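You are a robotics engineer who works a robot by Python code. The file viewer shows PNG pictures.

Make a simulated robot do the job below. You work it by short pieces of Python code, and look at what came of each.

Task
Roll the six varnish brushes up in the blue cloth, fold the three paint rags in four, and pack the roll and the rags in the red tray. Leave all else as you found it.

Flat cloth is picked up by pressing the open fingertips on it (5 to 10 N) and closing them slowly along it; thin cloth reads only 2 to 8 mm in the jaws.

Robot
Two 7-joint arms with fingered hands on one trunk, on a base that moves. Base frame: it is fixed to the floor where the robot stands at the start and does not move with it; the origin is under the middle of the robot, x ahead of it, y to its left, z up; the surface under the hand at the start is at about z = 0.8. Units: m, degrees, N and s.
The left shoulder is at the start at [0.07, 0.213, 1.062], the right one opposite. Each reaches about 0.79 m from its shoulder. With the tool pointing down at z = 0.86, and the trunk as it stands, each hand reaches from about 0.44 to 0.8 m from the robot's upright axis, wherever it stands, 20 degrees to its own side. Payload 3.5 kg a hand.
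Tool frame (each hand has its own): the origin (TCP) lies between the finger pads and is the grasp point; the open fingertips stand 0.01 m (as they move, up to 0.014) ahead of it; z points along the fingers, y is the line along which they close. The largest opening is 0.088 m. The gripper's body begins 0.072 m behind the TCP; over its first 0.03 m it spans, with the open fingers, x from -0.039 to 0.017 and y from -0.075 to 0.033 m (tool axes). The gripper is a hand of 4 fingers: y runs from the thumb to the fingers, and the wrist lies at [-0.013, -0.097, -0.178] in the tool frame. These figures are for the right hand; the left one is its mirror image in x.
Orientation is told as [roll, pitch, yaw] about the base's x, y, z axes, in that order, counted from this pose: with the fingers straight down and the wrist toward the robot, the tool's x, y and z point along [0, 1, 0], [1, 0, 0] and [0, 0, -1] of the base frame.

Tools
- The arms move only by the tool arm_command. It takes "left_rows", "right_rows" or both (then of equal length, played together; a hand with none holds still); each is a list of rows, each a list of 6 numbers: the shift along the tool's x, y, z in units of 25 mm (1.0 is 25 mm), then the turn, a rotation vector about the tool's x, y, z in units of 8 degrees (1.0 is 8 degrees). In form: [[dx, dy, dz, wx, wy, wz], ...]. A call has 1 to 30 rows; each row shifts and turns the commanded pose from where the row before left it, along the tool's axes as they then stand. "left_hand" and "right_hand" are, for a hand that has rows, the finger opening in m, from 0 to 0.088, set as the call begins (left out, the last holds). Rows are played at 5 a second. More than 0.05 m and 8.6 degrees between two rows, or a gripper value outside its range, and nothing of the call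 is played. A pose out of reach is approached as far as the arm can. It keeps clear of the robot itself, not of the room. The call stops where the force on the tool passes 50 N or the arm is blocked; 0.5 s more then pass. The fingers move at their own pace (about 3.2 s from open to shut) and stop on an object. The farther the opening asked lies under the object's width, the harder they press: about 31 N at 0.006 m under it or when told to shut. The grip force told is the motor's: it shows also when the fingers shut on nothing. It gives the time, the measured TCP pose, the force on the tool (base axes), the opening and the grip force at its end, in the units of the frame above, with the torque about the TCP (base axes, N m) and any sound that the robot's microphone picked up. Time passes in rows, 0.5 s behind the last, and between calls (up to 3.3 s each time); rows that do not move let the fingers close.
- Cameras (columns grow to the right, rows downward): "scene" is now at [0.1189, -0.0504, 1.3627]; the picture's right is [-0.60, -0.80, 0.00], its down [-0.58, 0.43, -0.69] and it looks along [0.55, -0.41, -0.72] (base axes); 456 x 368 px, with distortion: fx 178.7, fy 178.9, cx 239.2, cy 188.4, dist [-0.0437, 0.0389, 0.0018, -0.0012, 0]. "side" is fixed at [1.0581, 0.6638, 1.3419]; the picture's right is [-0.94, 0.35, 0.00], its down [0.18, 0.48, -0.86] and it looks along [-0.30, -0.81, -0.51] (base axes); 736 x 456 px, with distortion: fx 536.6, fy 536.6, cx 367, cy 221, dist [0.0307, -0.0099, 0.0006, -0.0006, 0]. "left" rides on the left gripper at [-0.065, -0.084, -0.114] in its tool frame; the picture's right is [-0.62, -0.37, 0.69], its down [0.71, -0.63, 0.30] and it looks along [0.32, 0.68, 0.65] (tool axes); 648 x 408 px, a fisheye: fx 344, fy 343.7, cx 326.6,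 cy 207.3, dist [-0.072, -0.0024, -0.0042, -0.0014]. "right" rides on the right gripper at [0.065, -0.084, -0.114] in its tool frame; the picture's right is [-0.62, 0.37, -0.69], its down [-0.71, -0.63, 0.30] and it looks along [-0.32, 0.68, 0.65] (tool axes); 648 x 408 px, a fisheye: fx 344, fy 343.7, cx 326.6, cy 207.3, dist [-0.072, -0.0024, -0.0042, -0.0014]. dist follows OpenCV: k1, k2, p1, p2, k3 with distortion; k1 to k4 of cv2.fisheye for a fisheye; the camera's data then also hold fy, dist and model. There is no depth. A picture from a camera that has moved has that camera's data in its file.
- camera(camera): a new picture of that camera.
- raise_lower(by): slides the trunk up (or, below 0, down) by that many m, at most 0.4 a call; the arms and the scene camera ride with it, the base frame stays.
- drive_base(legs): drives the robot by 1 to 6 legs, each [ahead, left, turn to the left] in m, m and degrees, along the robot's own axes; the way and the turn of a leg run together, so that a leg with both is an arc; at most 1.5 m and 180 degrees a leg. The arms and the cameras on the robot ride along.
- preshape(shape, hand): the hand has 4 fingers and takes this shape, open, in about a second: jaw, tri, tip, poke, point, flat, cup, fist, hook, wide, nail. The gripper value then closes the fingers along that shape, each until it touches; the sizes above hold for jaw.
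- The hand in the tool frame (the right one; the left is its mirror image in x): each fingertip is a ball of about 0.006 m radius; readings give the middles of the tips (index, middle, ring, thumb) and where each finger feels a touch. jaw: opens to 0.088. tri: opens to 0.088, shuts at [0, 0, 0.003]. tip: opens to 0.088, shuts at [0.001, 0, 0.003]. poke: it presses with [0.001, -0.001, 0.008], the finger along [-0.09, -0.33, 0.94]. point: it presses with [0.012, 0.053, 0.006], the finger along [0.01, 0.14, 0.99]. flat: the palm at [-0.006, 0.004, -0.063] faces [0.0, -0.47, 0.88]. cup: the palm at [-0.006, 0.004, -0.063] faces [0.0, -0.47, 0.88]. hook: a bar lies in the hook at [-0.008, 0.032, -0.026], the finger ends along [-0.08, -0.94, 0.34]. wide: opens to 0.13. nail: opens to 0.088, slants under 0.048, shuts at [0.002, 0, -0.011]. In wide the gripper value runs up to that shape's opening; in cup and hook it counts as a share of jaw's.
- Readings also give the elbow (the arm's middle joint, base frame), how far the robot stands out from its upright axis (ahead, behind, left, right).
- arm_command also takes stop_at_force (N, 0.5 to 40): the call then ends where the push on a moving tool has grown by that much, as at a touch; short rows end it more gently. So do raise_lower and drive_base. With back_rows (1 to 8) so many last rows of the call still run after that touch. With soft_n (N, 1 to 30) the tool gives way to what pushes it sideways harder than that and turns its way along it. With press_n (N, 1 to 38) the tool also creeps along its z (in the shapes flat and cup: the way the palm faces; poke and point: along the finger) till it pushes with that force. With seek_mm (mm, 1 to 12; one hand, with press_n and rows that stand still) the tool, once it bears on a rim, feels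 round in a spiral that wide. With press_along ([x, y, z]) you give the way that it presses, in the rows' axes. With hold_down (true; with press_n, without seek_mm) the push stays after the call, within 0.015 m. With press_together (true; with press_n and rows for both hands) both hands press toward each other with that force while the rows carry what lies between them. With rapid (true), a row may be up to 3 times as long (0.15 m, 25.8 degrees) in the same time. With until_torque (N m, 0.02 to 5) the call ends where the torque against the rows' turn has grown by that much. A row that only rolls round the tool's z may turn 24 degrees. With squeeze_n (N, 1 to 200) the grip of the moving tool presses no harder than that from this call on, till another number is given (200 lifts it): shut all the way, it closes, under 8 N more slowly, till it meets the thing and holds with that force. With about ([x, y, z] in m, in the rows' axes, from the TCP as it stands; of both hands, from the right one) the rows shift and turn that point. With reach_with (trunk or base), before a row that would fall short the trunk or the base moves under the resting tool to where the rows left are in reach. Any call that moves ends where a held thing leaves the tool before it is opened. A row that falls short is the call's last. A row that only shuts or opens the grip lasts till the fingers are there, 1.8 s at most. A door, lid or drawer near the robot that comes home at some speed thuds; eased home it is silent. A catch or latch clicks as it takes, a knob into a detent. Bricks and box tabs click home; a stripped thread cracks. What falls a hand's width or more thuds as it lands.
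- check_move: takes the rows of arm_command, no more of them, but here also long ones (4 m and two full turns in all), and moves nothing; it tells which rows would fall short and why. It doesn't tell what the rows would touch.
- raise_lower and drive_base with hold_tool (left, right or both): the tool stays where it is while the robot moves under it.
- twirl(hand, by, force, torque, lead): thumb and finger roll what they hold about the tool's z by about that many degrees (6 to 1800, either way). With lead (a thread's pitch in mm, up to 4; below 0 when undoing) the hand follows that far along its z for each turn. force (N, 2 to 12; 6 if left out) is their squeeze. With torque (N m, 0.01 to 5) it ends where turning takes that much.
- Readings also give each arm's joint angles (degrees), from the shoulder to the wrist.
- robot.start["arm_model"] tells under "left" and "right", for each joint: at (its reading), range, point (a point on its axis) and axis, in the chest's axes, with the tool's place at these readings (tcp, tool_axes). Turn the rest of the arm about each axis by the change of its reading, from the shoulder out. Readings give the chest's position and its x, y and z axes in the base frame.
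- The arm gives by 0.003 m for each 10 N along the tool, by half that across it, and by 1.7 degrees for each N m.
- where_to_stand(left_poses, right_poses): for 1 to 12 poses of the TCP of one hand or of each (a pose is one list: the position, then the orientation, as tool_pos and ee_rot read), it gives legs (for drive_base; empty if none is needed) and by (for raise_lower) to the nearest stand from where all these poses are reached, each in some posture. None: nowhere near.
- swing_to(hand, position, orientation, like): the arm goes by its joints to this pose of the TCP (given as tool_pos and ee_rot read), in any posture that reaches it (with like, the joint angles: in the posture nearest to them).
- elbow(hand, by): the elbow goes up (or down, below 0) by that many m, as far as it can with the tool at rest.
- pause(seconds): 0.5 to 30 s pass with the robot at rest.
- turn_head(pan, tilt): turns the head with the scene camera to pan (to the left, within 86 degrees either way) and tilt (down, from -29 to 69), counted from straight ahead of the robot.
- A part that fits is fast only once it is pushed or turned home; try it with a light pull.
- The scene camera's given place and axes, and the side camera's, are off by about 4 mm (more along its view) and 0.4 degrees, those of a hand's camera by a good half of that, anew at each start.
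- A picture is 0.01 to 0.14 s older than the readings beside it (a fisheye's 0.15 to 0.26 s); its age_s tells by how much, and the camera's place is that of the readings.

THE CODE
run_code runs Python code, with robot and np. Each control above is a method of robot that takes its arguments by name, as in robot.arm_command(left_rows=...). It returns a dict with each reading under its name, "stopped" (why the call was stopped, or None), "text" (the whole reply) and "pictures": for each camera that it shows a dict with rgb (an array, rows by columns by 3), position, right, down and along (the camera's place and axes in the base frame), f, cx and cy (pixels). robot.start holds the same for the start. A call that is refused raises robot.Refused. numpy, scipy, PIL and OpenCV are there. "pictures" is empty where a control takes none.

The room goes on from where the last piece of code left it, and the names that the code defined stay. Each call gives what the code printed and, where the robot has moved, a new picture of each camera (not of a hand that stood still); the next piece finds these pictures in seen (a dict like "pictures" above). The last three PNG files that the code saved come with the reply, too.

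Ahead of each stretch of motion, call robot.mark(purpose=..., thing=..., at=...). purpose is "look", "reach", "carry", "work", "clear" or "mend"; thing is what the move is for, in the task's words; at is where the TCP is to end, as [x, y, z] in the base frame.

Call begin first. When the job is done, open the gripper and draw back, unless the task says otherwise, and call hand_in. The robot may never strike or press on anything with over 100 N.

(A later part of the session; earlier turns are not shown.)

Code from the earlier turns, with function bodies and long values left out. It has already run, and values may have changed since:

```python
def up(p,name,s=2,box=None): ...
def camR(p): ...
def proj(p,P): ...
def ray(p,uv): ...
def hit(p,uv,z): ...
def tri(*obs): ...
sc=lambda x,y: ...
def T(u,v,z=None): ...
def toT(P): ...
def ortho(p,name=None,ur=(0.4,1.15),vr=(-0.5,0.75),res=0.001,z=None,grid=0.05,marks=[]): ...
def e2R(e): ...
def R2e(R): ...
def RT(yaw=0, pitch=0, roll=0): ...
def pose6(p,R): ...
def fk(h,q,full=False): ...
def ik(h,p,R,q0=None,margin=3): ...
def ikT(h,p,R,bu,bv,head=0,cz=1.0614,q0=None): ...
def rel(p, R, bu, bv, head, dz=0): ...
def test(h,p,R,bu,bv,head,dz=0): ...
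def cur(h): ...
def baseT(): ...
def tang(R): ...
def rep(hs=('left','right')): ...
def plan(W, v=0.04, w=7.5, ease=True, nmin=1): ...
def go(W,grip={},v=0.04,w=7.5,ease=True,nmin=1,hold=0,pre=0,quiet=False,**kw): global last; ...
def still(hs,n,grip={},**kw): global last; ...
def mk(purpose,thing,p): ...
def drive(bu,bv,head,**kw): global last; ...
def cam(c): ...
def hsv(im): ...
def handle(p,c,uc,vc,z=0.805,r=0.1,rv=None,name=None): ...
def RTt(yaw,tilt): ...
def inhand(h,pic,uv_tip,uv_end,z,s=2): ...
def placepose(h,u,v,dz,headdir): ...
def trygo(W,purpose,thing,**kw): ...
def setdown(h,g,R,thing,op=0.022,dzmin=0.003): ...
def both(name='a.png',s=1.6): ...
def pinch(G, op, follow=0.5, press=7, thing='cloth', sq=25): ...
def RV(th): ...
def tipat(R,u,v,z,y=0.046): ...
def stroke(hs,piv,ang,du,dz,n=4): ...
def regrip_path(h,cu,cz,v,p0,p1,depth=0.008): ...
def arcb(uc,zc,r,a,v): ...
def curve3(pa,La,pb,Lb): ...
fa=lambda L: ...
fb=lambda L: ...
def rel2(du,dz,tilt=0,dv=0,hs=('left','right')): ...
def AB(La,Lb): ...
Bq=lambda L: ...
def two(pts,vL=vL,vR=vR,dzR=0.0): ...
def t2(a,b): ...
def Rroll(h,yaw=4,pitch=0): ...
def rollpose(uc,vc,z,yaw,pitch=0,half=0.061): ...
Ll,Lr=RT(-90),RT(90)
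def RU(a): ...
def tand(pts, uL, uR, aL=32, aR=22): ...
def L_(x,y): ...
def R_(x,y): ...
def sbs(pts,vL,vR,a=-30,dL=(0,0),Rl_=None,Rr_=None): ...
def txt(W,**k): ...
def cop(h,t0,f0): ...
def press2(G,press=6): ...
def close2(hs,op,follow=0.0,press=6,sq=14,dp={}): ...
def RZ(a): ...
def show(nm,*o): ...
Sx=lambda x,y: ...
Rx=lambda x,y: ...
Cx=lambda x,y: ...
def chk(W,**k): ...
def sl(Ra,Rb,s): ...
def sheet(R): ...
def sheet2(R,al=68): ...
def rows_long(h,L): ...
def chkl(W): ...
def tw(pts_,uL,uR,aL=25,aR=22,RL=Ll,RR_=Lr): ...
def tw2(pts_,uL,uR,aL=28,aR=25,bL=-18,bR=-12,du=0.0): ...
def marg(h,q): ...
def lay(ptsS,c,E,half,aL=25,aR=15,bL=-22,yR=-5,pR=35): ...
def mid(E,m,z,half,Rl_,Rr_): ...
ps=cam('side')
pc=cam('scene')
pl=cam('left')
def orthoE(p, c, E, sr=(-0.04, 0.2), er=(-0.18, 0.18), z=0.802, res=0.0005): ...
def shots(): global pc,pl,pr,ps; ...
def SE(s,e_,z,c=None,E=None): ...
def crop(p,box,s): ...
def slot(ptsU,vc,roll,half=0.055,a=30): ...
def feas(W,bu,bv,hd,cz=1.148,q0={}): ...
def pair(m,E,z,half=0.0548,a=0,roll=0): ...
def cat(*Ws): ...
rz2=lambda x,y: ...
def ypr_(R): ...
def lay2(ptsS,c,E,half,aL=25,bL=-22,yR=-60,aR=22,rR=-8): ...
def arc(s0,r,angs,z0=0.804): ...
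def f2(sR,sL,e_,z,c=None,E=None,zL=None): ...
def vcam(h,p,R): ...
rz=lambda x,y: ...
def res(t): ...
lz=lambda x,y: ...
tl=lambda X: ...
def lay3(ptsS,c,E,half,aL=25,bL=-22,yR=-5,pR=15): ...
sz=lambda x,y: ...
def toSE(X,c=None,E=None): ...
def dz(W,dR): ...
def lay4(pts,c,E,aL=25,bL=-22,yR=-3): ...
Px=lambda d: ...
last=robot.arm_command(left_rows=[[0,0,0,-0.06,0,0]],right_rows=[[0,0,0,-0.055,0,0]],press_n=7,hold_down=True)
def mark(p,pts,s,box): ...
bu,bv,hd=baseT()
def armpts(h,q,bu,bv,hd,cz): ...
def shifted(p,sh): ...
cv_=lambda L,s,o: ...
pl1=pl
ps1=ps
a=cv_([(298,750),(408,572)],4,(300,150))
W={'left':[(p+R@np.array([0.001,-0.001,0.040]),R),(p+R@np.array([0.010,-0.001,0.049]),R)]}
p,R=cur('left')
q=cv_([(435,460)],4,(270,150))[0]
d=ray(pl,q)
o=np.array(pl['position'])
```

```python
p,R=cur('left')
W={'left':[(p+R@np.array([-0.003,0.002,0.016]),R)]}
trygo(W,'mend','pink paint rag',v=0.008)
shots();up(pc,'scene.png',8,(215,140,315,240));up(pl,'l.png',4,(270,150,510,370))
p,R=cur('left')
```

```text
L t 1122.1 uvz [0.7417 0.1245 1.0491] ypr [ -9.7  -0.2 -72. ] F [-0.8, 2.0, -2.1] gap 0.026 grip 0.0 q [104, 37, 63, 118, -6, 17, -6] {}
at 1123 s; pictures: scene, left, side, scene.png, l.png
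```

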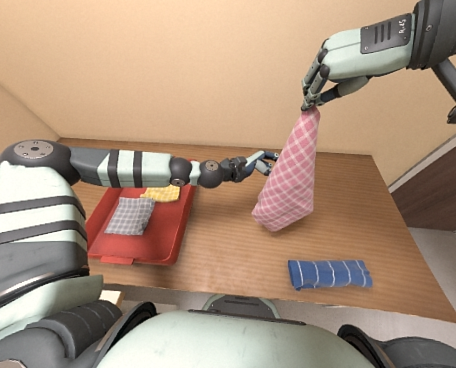

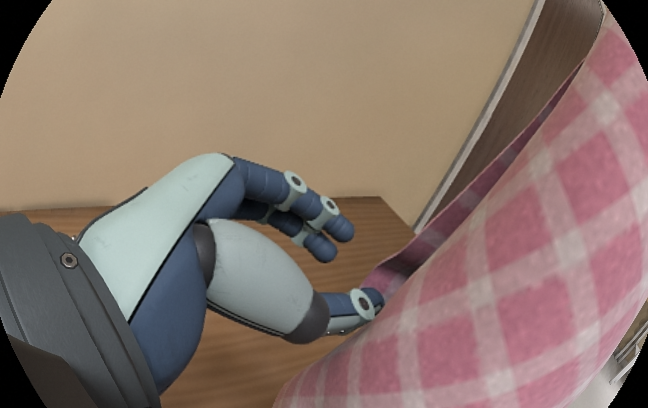

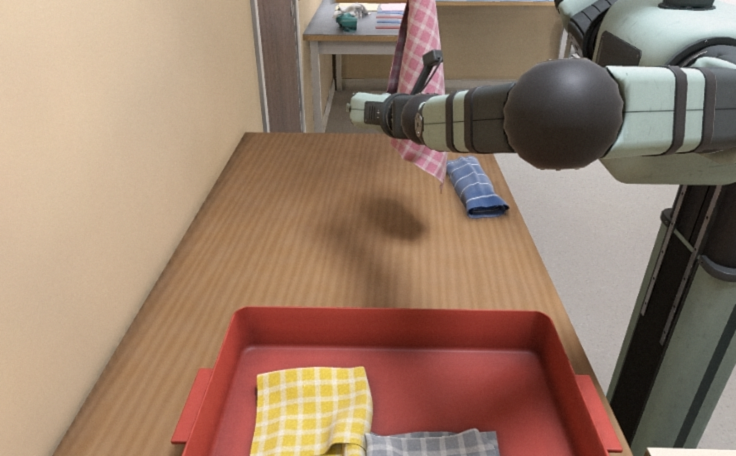

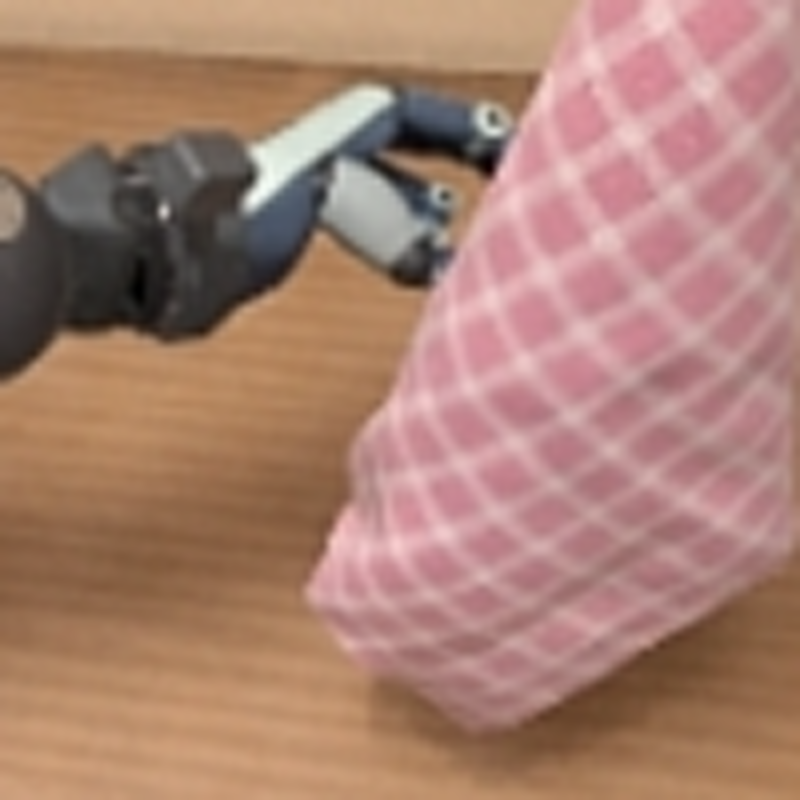

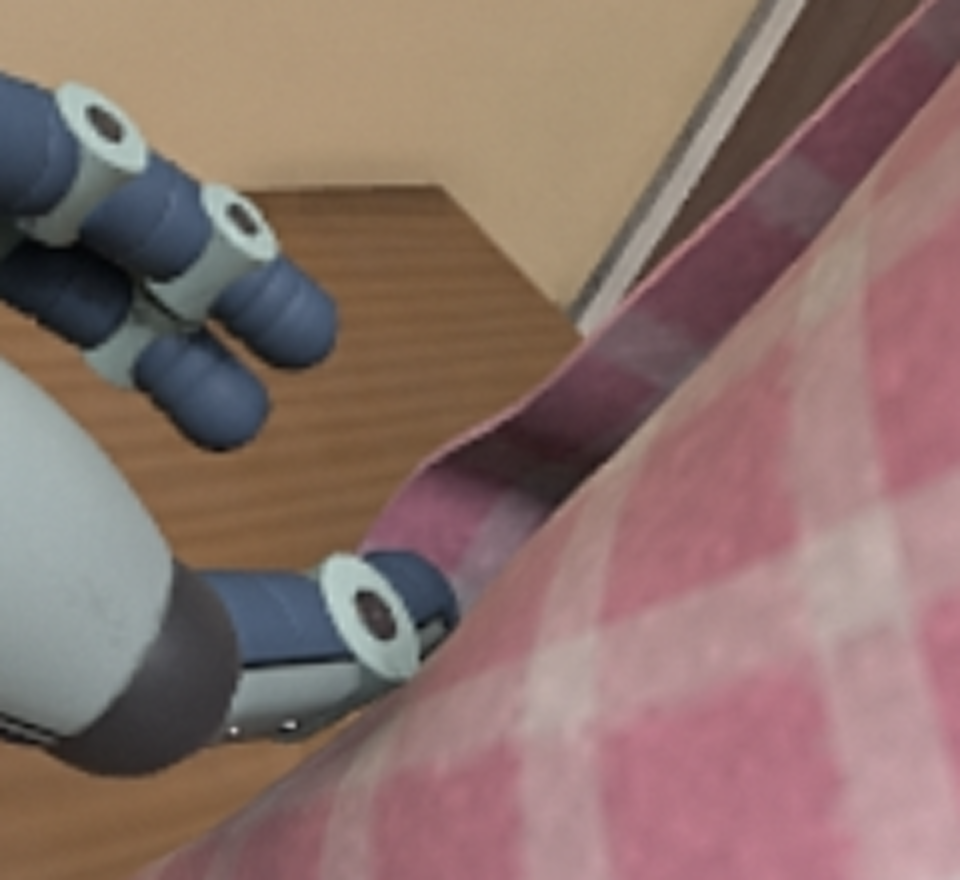

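```python
p,R=cur('left');th=p+R@np.array([0,-0.0195,0.002])
R2=RZ(-14)@R;th2=th+R@np.array([0,-0.009,-0.002])
W={'left':[(th2-R2@np.array([0,-0.0195,0.002]),R2)]}
trygo(W,'mend','pink paint rag',v=0.005,w=3,hold=2)
shots();up(pc,'scene.png',8,(215,140,315,240));up(pl,'l.png',4,(270,150,510,370))
p,R=cur('left');print(last['right_fingertips'])
```

```text
L t 1124.8 uvz [0.7323 0.1235 1.0504] ypr [-23.6  -0.1 -72. ] F [-0.4, 1.9, -2.2] gap 0.026 grip 0.0 q [104, 36, 62, 110, -8, -4, -8] {}
[[0.0091, 0.0019, 0.0033], [-0.0078, -0.0081, 0.0006], [-0.0202, -0.003, -0.0564], [0.0023, -0.004, 0.0027]]
at 1125 s; pictures: scene, left, side, scene.png, l.png
```

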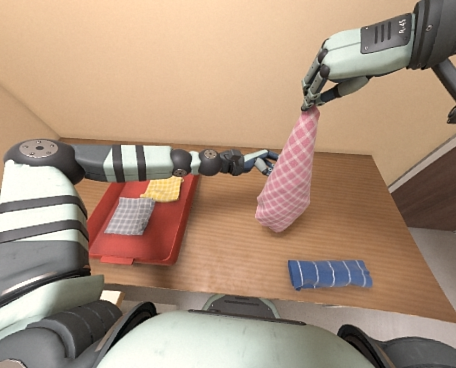

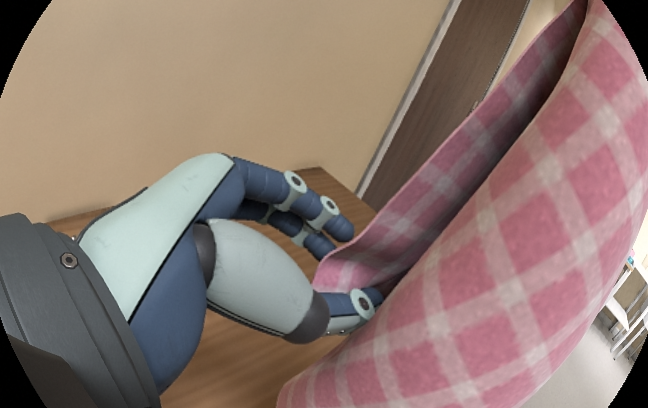

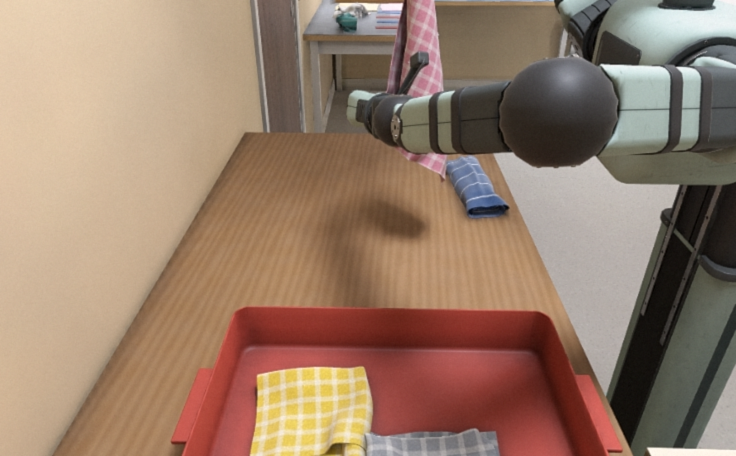

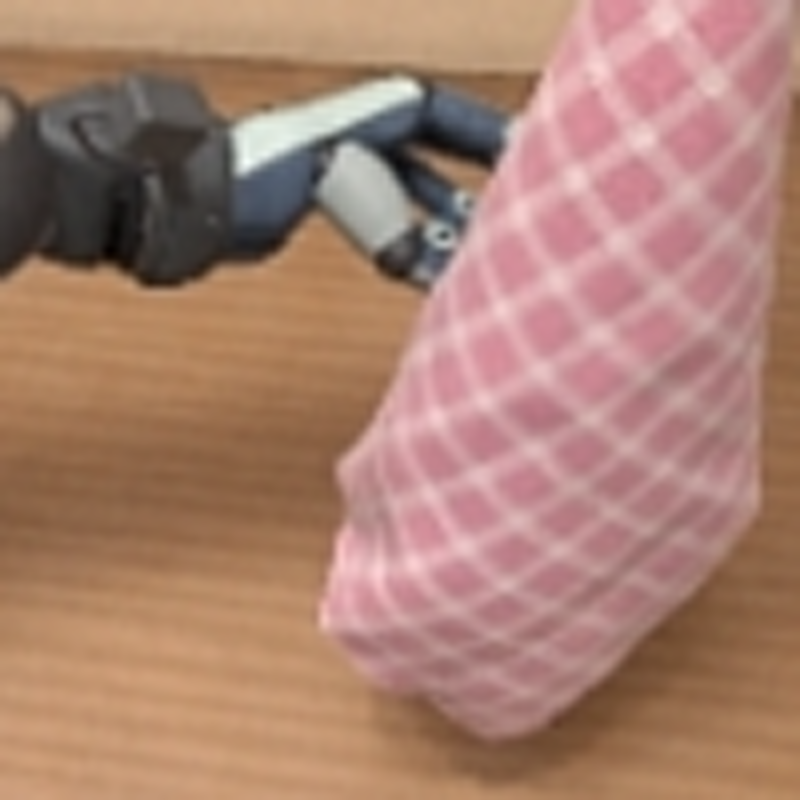

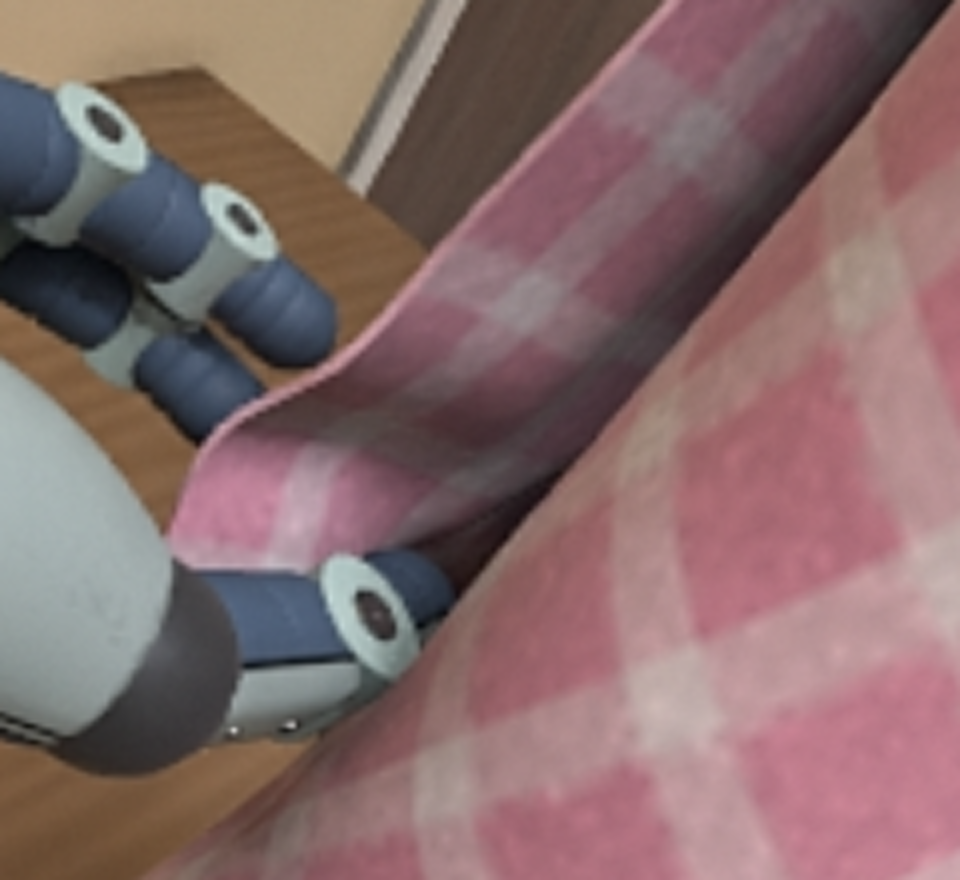

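```python
q=cv_([(215,435)],4,(270,150))[0]
d=ray(pl,q);o=np.array(pl['position'])
for t in np.arange(0.12,0.15,0.005):
    X=o+d*t;print(round(t,3),(R.T@(X-p)).round(4),toT(X).round(4),np.linalg.norm(X-cur('right')[0]).round(4))
for z in (0.003,-0.005,-0.01,-0.015):
    print(z,((proj(pl,p+R@np.array([0,-0.005,z]))-[270,150])*4).round())
```

```text
0.12 [-0.0128 -0.0138 -0.0316] [0.7301 0.1529 1.0723] 0.2127
0.125 [-0.0106 -0.0109 -0.0282] [0.7318 0.1494 1.0692] 0.2157
0.13 [-0.0084 -0.0079 -0.0248] [0.7334 0.1458 1.0661] 0.2188
0.135 [-0.0063 -0.005  -0.0213] [0.7351 0.1423 1.063 ] 0.222
0.14 [-0.0041 -0.0021 -0.0179] [0.7367 0.1388 1.0599] 0.2252
0.145 [-0.002   0.0009 -0.0145] [0.7384 0.1352 1.0567] 0.2284
0.003 [331. 513.]
-0.005 [284. 502.]
-0.01 [252. 494.]
-0.015 [219. 486.]
at 1125 s; pictures: none, as the robot has not moved
```

```python
p,R=cur('left')
W={'left':[(p+R@np.array([0.003,0.0,-0.014]),R)]}
trygo(W,'mend','pink paint rag',v=0.006,hold=1)
shots();up(pl,'l.png',4,(270,150,510,370))
p,R=cur('left')
```

```text
L t 1126.2 uvz [0.7381 0.1368 1.0523] ypr [-23.6  -0.  -72. ] F [-0.7, 1.9, -2.1] gap 0.026 grip 0.1 q [104, 38, 62, 109, -8, -6, -8] {}
at 1127 s; pictures: scene, left, side, l.png
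```

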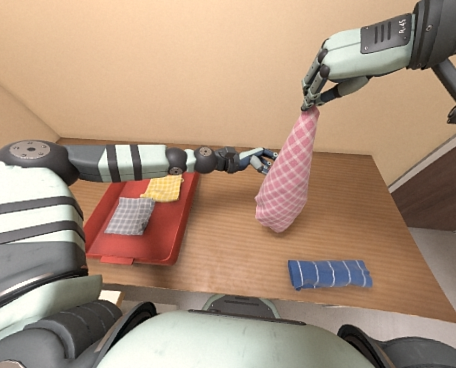

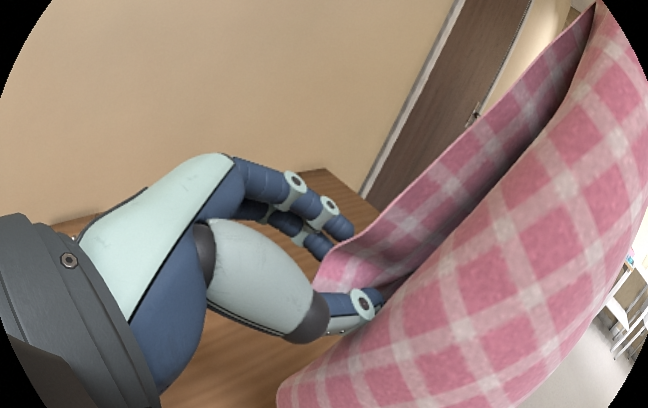

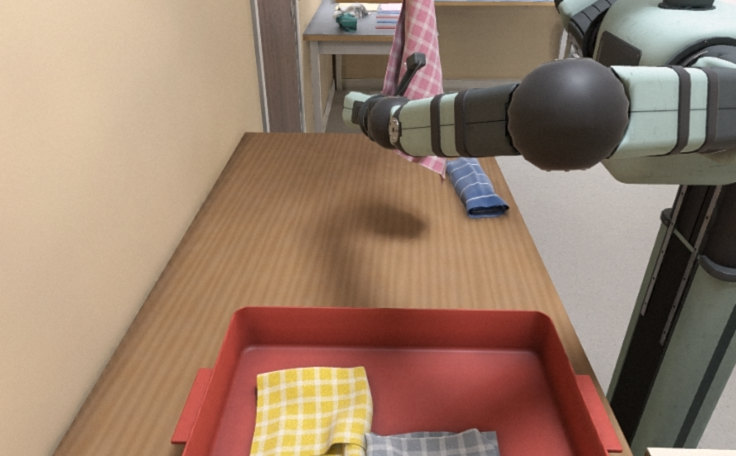

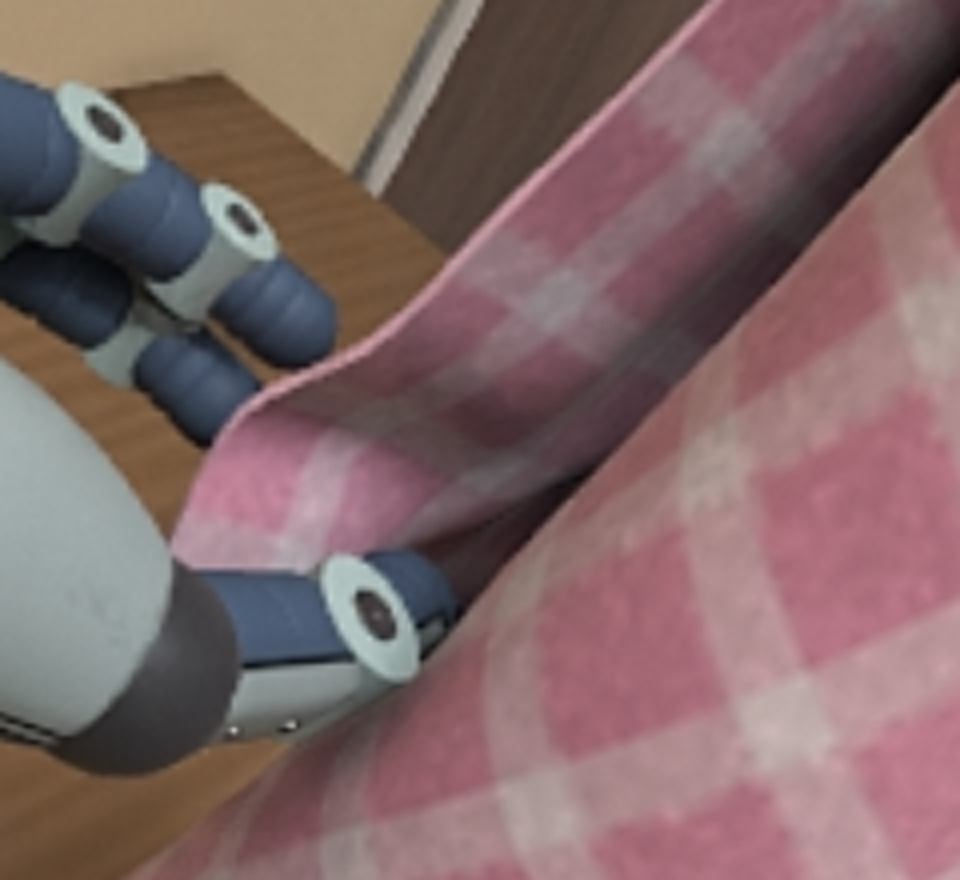

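```python
p,R=cur('left')
W={'left':[(p+R@np.array([0.0,-0.006,-0.008]),R)]}
trygo(W,'mend','pink paint rag',grip={'left':0},v=0.004,hold=4,squeeze_n=14)
print(last['left_fingertips'],last['right_fingertips'])
shots();up(pl,'l.png',4,(270,150,510,370))
p,R=cur('left')
```

```text
L t 1129.2 uvz [0.7363 0.1461 1.0546] ypr [-23.6  -0.  -72. ] F [-0.8, 1.9, -2.3] gap 0.0 grip 14.6 q [105, 40, 61, 110, -8, -7, -9] {}
[[-0.0069, 0.0012, 0.0029], [0.0071, 0.0017, 0.0051], [0.0217, -0.0058, -0.0483], [0.0001, -0.0081, 0.0031]] [[0.0091, 0.0019, 0.0033], [-0.0078, -0.0081, 0.0006], [-0.0202, -0.003, -0.0564], [0.0023, -0.004, 0.0027]]
at 1130 s; pictures: scene, left, side, l.png
```

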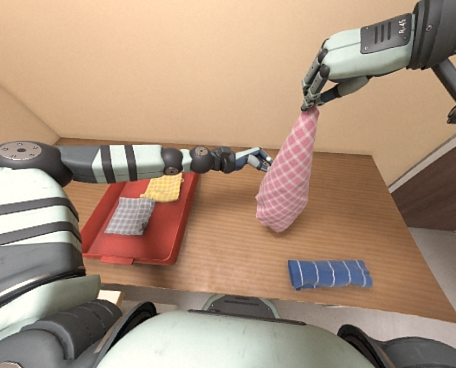

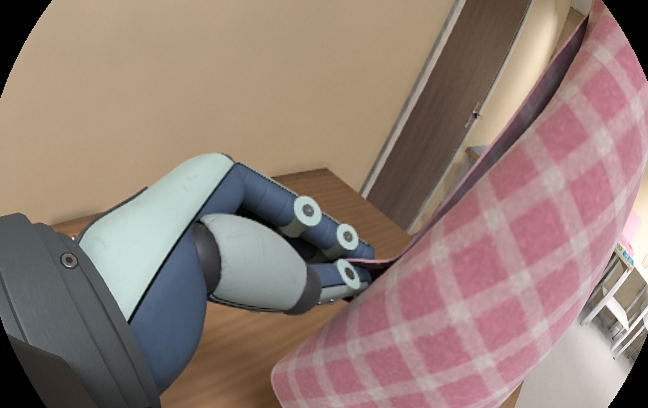

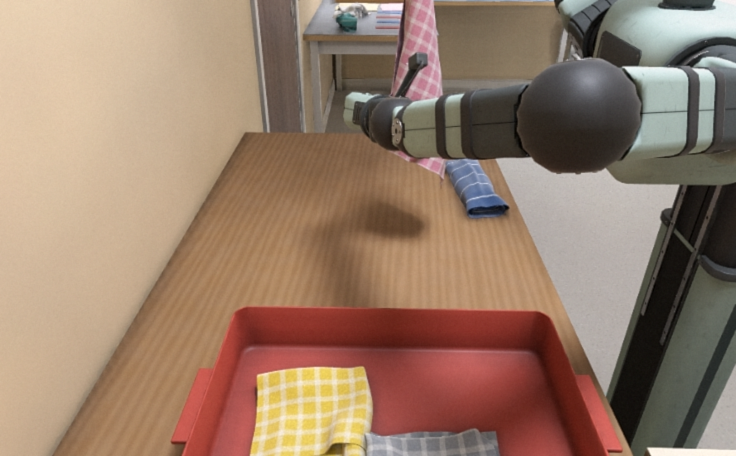

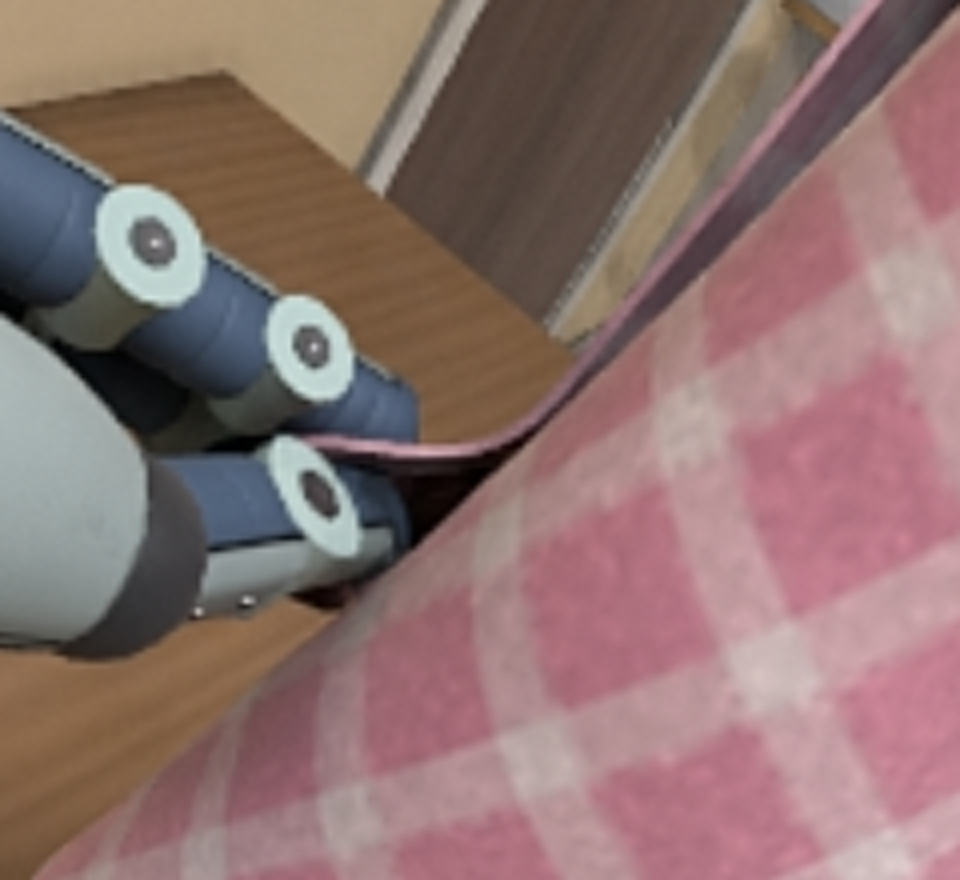

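```python
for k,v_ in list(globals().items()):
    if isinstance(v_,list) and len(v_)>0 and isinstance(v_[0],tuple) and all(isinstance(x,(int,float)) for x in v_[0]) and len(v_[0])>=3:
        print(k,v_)
import linecache
hits=[]
for fn,ent in linecache.cache.items():
    try:
        txt=''.join(ent[2])
        if 'lay2(' in txt or 'lay3(' in txt: hits.append((fn,txt))
    except Exception as e: pass
print(len(hits))
for fn,t in hits[-9:]: print('----',fn);print(t[:900])
```

```text
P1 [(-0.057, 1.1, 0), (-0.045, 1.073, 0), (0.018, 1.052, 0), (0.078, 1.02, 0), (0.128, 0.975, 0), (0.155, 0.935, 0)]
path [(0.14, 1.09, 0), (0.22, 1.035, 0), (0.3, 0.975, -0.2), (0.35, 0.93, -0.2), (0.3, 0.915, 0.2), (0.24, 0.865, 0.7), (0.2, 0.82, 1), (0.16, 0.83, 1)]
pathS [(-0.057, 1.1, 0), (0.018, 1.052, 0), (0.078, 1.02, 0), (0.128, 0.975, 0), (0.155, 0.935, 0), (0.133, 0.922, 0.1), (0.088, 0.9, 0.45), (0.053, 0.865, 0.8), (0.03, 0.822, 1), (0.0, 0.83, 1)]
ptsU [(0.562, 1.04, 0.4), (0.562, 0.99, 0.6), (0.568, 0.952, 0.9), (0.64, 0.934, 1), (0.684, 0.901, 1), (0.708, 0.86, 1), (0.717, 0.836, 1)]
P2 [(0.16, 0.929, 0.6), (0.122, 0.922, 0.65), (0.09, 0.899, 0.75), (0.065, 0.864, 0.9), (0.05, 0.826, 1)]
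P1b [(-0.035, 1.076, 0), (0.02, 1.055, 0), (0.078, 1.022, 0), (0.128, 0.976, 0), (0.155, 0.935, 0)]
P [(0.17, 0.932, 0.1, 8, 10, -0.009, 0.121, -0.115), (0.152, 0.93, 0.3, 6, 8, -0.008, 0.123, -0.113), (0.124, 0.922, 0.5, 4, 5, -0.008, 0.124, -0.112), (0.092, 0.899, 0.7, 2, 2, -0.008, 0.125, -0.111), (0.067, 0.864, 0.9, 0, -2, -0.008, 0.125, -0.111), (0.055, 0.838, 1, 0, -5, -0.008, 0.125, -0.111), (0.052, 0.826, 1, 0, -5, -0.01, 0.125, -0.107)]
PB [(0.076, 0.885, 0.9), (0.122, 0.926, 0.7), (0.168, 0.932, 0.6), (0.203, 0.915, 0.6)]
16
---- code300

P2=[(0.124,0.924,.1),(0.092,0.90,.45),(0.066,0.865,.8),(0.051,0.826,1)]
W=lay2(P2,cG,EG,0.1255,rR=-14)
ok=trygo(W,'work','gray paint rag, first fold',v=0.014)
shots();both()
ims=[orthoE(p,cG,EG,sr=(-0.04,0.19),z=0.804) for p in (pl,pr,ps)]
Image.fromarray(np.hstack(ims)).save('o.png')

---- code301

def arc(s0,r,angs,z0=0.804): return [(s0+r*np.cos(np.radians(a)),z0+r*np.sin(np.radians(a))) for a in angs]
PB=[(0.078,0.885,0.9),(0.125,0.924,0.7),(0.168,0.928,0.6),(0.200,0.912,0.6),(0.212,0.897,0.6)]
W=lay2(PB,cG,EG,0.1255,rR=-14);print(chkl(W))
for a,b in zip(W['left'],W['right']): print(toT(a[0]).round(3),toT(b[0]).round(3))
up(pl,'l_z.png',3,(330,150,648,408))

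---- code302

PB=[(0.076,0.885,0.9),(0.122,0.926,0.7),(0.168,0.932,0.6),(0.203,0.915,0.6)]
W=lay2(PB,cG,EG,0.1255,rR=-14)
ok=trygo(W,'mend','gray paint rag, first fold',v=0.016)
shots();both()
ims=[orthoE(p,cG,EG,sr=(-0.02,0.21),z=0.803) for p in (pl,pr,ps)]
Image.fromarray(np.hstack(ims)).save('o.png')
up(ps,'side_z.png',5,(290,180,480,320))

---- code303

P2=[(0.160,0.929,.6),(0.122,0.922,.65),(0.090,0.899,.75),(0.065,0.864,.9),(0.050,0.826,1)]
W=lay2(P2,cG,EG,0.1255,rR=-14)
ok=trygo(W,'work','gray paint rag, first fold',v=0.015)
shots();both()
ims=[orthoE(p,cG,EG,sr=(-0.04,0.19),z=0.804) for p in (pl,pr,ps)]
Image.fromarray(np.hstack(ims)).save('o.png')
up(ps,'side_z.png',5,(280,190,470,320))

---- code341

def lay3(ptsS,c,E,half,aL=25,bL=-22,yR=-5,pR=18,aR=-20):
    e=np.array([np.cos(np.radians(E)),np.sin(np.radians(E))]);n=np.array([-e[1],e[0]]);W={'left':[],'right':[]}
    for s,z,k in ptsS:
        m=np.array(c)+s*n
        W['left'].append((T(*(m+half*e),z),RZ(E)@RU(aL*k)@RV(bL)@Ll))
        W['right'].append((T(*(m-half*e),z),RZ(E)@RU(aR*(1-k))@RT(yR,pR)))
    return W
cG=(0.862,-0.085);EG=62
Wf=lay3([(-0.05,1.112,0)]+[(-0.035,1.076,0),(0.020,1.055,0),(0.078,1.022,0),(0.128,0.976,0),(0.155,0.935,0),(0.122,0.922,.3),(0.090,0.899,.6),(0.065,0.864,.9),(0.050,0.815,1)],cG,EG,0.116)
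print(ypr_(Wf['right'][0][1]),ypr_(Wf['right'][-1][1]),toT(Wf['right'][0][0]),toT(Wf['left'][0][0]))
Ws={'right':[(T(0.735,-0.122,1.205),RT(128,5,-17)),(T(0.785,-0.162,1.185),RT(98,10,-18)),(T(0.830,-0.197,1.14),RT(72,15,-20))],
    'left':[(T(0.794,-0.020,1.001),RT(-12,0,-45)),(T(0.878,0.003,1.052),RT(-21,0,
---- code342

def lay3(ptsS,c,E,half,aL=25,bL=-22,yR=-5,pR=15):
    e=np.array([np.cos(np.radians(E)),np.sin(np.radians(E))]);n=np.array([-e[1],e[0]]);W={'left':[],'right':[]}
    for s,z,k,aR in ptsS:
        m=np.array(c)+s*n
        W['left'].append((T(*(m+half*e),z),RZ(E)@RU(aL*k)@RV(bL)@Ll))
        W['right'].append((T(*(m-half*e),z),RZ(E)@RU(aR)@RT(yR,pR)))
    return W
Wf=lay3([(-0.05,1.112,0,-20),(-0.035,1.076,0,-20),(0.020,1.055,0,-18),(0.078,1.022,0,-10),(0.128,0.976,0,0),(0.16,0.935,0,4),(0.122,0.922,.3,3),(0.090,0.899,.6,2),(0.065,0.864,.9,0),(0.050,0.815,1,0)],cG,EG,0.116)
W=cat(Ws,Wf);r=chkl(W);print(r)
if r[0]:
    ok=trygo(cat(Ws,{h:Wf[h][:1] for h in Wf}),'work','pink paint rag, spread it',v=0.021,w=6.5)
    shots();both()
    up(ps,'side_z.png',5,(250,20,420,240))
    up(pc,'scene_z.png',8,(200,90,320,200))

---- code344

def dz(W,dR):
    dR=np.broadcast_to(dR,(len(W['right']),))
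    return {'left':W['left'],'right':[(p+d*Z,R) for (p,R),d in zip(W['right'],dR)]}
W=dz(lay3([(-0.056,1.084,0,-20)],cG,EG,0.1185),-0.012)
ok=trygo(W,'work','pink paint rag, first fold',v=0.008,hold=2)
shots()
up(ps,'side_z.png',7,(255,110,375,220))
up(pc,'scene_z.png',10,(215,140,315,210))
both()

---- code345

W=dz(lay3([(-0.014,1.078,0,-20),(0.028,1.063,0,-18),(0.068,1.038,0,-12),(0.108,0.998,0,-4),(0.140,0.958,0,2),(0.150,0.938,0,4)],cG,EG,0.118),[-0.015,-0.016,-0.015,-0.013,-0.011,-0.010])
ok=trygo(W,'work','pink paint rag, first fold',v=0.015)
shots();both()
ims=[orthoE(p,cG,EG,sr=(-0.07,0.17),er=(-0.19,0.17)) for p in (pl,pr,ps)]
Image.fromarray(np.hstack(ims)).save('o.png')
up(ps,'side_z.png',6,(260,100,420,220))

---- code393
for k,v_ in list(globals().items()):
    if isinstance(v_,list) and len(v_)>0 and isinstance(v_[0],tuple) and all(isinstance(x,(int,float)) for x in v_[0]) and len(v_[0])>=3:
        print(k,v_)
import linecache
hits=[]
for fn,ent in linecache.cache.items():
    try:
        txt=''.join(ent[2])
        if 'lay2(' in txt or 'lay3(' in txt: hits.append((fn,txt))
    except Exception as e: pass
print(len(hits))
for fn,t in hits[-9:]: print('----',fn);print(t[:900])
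at 1130 s; pictures: none, as the robot has not moved
```

```python
def lay5(pts,c,E,half,aL=25,bL=-22,yR=70,aR=20,rR=-30,dR=0.0):
    W={'left':[],'right':[]}
    for s,z,k in pts:
        W['left'].append((SE(s,half,z,c,E),RZ(E)@RU(aL*k)@RV(bL)@Ll))
        W['right'].append((SE(s,-half,z+dR,c,E),RZ(E)@RU(aR*k)@RT(yR,0,rR)))
    return W
PF=[(-0.05,1.11,0),(0.028,1.063,0),(0.108,0.998,0),(0.17,0.932,0.1),(0.124,0.922,0.4),(0.067,0.864,0.85),(0.052,0.826,1),(0.02,0.845,1)]
q0={h:np.array(last[h+'_joint angles'],float) for h in ('left','right')}
for E,c in ((30,(0.83,0.10)),(40,(0.83,0.13)),(45,(0.84,0.13)),(50,(0.84,0.15)),(50,(0.86,0.12)),(60,(0.84,0.19))):
    for yR,rR in ((70,-30),(55,-25)):
        o=feas(lay5(PF,c,E,0.122,yR=yR,rR=rR),bu,bv,hd,1.147,q0)
        print(E,c,yR,rR,{h:[round(float(x[0]),2) for x in o[h]] for h in o},o['right'][0][1].round().astype(int),o['right'][3][1].round().astype(int),o['right'][6][1].round().astype(int))
```

```text
30 (0.83, 0.1) 70 -30 {'left': [9.22, 0.0, 0.0, 0.0, 0.0, 0.0, 6.43, 22.29], 'right': [0.0, 0.0, 0.0, 0.0, 0.0, 0.0, 0.0, 0.0]} [ 142   61   57  106   45  -39 -134] [ 113   42   58  138   22   16 -116] [  92   58   49  109    0  -20 -142]
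30 (0.83, 0.1) 55 -25 {'left': [9.22, 0.0, 0.0, 0.0, 0.0, 0.0, 6.43, 22.29], 'right': [0.0, 0.0, 0.0, 0.0, 0.0, 0.0, 0.0, 0.0]} [ 143   61   60  109   49  -31 -118] [115  36  61 140  30  24 -92] [  94   59   50  114    4   -9 -127]
40 (0.83, 0.13) 70 -30 {'left': [0.02, 0.0, 0.0, 0.0, 0.0, 0.0, 0.0, 5.8], 'right': [0.0, 0.0, 0.0, 0.0, 0.0, 0.0, 0.0, 0.0]} [ 140   53   52   97   38  -49 -141] [ 116   44   54  137   18    6 -125] [  94   52   47  102    1  -31 -144]
40 (0.83, 0.13) 55 -25 {'left': [0.02, 0.0, 0.0, 0.0, 0.0, 0.0, 0.0, 5.8], 'right': [0.0, 0.0, 0.0, 0.0, 0.0, 0.0, 0.0, 0.0]} [ 140   54   56  101   43  -39 -126] [ 116   41   58  139   25   16 -105] [  95   54   49  107    6  -20 -130]
45 (0.84, 0.13) 70 -30 {'left': [0.01, 0.0, 0.0, 0.0, 0.0, 0.0, 0.0, 7.7], 'right': [0.0, 0.0, 0.0, 0.0, 0.0, 0.0, 0.0, 0.0]} [ 139   47   46   89   31  -58 -144] [ 120   47   48  134   15   -3 -132] [  95   49   45   95    0  -40 -144]
45 (0.84, 0.13) 55 -25 {'left': [0.01, 0.0, 0.0, 0.0, 0.0, 0.0, 0.0, 7.7], 'right': [0.0, 0.0, 0.0, 0.0, 0.0, 0.0, 0.0, 0.0]} [ 139   49   52   93   39  -47 -132] [ 118   45   54  137   22    8 -114] [  97   51   48  101    6  -29 -132]
50 (0.84, 0.15) 70 -30 {'left': [0.01, 0.0, 0.0, 0.0, 0.0, 0.0, 0.0, 0.0], 'right': [0.0, 0.0, 0.0, 0.0, 0.0, 0.0, 0.0, 0.0]} [ 137   42   44   84   25  -63 -144] [ 121   45   46  132   13   -8 -135] [  95   44   44   91   -1  -45 -144]
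50 (0.84, 0.15) 55 -25 {'left': [0.01, 0.0, 0.0, 0.0, 0.0, 0.0, 0.0, 0.0], 'right': [0.0, 0.0, 0.0, 0.0, 0.0, 0.0, 0.0, 0.0]} [ 137   45   50   88   35  -52 -133] [ 119   45   52  136   20    3 -118] [  97   47   47   97    5  -34 -133]
50 (0.86, 0.12) 70 -30 {'left': [5.63, 0.0, 0.0, 0.0, 0.0, 0.0, 1.41, 17.54], 'right': [0.0, 0.0, 0.0, 0.0, 0.0, 0.0, 0.0, 0.0]} [ 136   40   38   76   19  -70 -144] [ 126   47   39  129   10  -15 -139] [  95   44   42   83   -4  -52 -143]
50 (0.86, 0.12) 55 -25 {'left': [5.63, 0.0, 0.0, 0.0, 0.0, 0.0, 1.41, 17.54], 'right': [0.0, 0.0, 0.0, 0.0, 0.0, 0.0, 0.0, 0.0]} [ 137   42   44   81   31  -58 -136] [ 123   49   46  132   18   -4 -123] [  97   47   45   90    4  -41 -133]
60 (0.84, 0.19) 70 -30 {'left': [0.0, 0.0, 0.0, 0.0, 0.0, 0.0, 0.0, 0.0], 'right': [0.0, 0.0, 0.0, 0.0, 0.0, 0.0, 0.0, 0.0]} [ 131   32   42   72   13  -73 -142] [ 124   40   41  127    8  -19 -141] [  94   35   43   80   -3  -56 -145]
60 (0.84, 0.19) 55 -25 {'left': [0.0, 0.0, 0.0, 0.0, 0.0, 0.0, 0.0, 0.0], 'right': [0.0, 0.0, 0.0, 0.0, 0.0, 0.0, 0.0, 0.0]} [ 133   34   47   78   25  -62 -135] [ 122   42   48  131   15   -8 -126] [  96   38   46   87    4  -44 -134]
at 1130 s; pictures: none, as the robot has not moved
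```

```python
cG=(0.83,0.14);EG=47
def pr2(mid,al,hdg,half):
    d=np.array([np.cos(np.radians(al))*np.cos(np.radians(hdg)),np.cos(np.radians(al))*np.sin(np.radians(hdg)),-np.sin(np.radians(al))])*half
    return T(*(np.array(mid)+d)),T(*(np.array(mid)-d))
A=pr2((0.75,0.13,1.165),55,30,0.1155);B=pr2((0.81,0.12,1.147),28,42,0.1165)
Ws={'left':[(A[0],RT(-32,0,-58)),(B[0],RT(-39,0,-40))],'right':[(A[1],RT(102,12,-27)),(B[1],RT(107,6,-28))]}
Wf=lay5([(-0.05,1.112,0)]+PF[1:],cG,EG,0.1175,yR=65,rR=-28)
r=chkl(cat(Ws,Wf));print(r)
if r[0]:
    ok=trygo(cat(Ws,{h:Wf[h][:1] for h in Wf}),'work','pink paint rag, spread it',v=0.02,w=6,hold=2)
    print(last['left_fingertips'],last['right_fingertips'])
    shots();both()
    up(ps,'side_z.png',5,(230,20,420,240))
    up(pc,'scene_z.png',8,(200,90,320,200))
```

```text
(True, '')
L t 1134.7 uvz [0.9464 0.1894 1.1124] ypr [-43.2  -0.2  22.2] F [-5.2, -3.5, -0.4] gap 0.0 grip 14.0 q [133, -16, 19, 54, 10, -35, -36] {}
R t 1134.7 uvz [0.7892 0.0208 1.1119] ypr [112.2   0.1 -28.2] F [5.4, 3.9, -0.5] gap 0.0 grip 13.7 q [138, 48, 53, 92, 37, -53, -141] {}
[[-0.0107, 0.0, 0.003], [0.0071, -0.0018, 0.0035], [0.0213, -0.0043, -0.0549], [-0.0012, -0.0052, 0.0029]] [[0.0091, 0.0019, 0.0033], [-0.0077, -0.0067, 0.0008], [-0.0202, -0.003, -0.0564], [0.0023, -0.004, 0.0027]]
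at 1136 s; pictures: scene, right, left, side, a.png, side_z.png, scene_z.png
```

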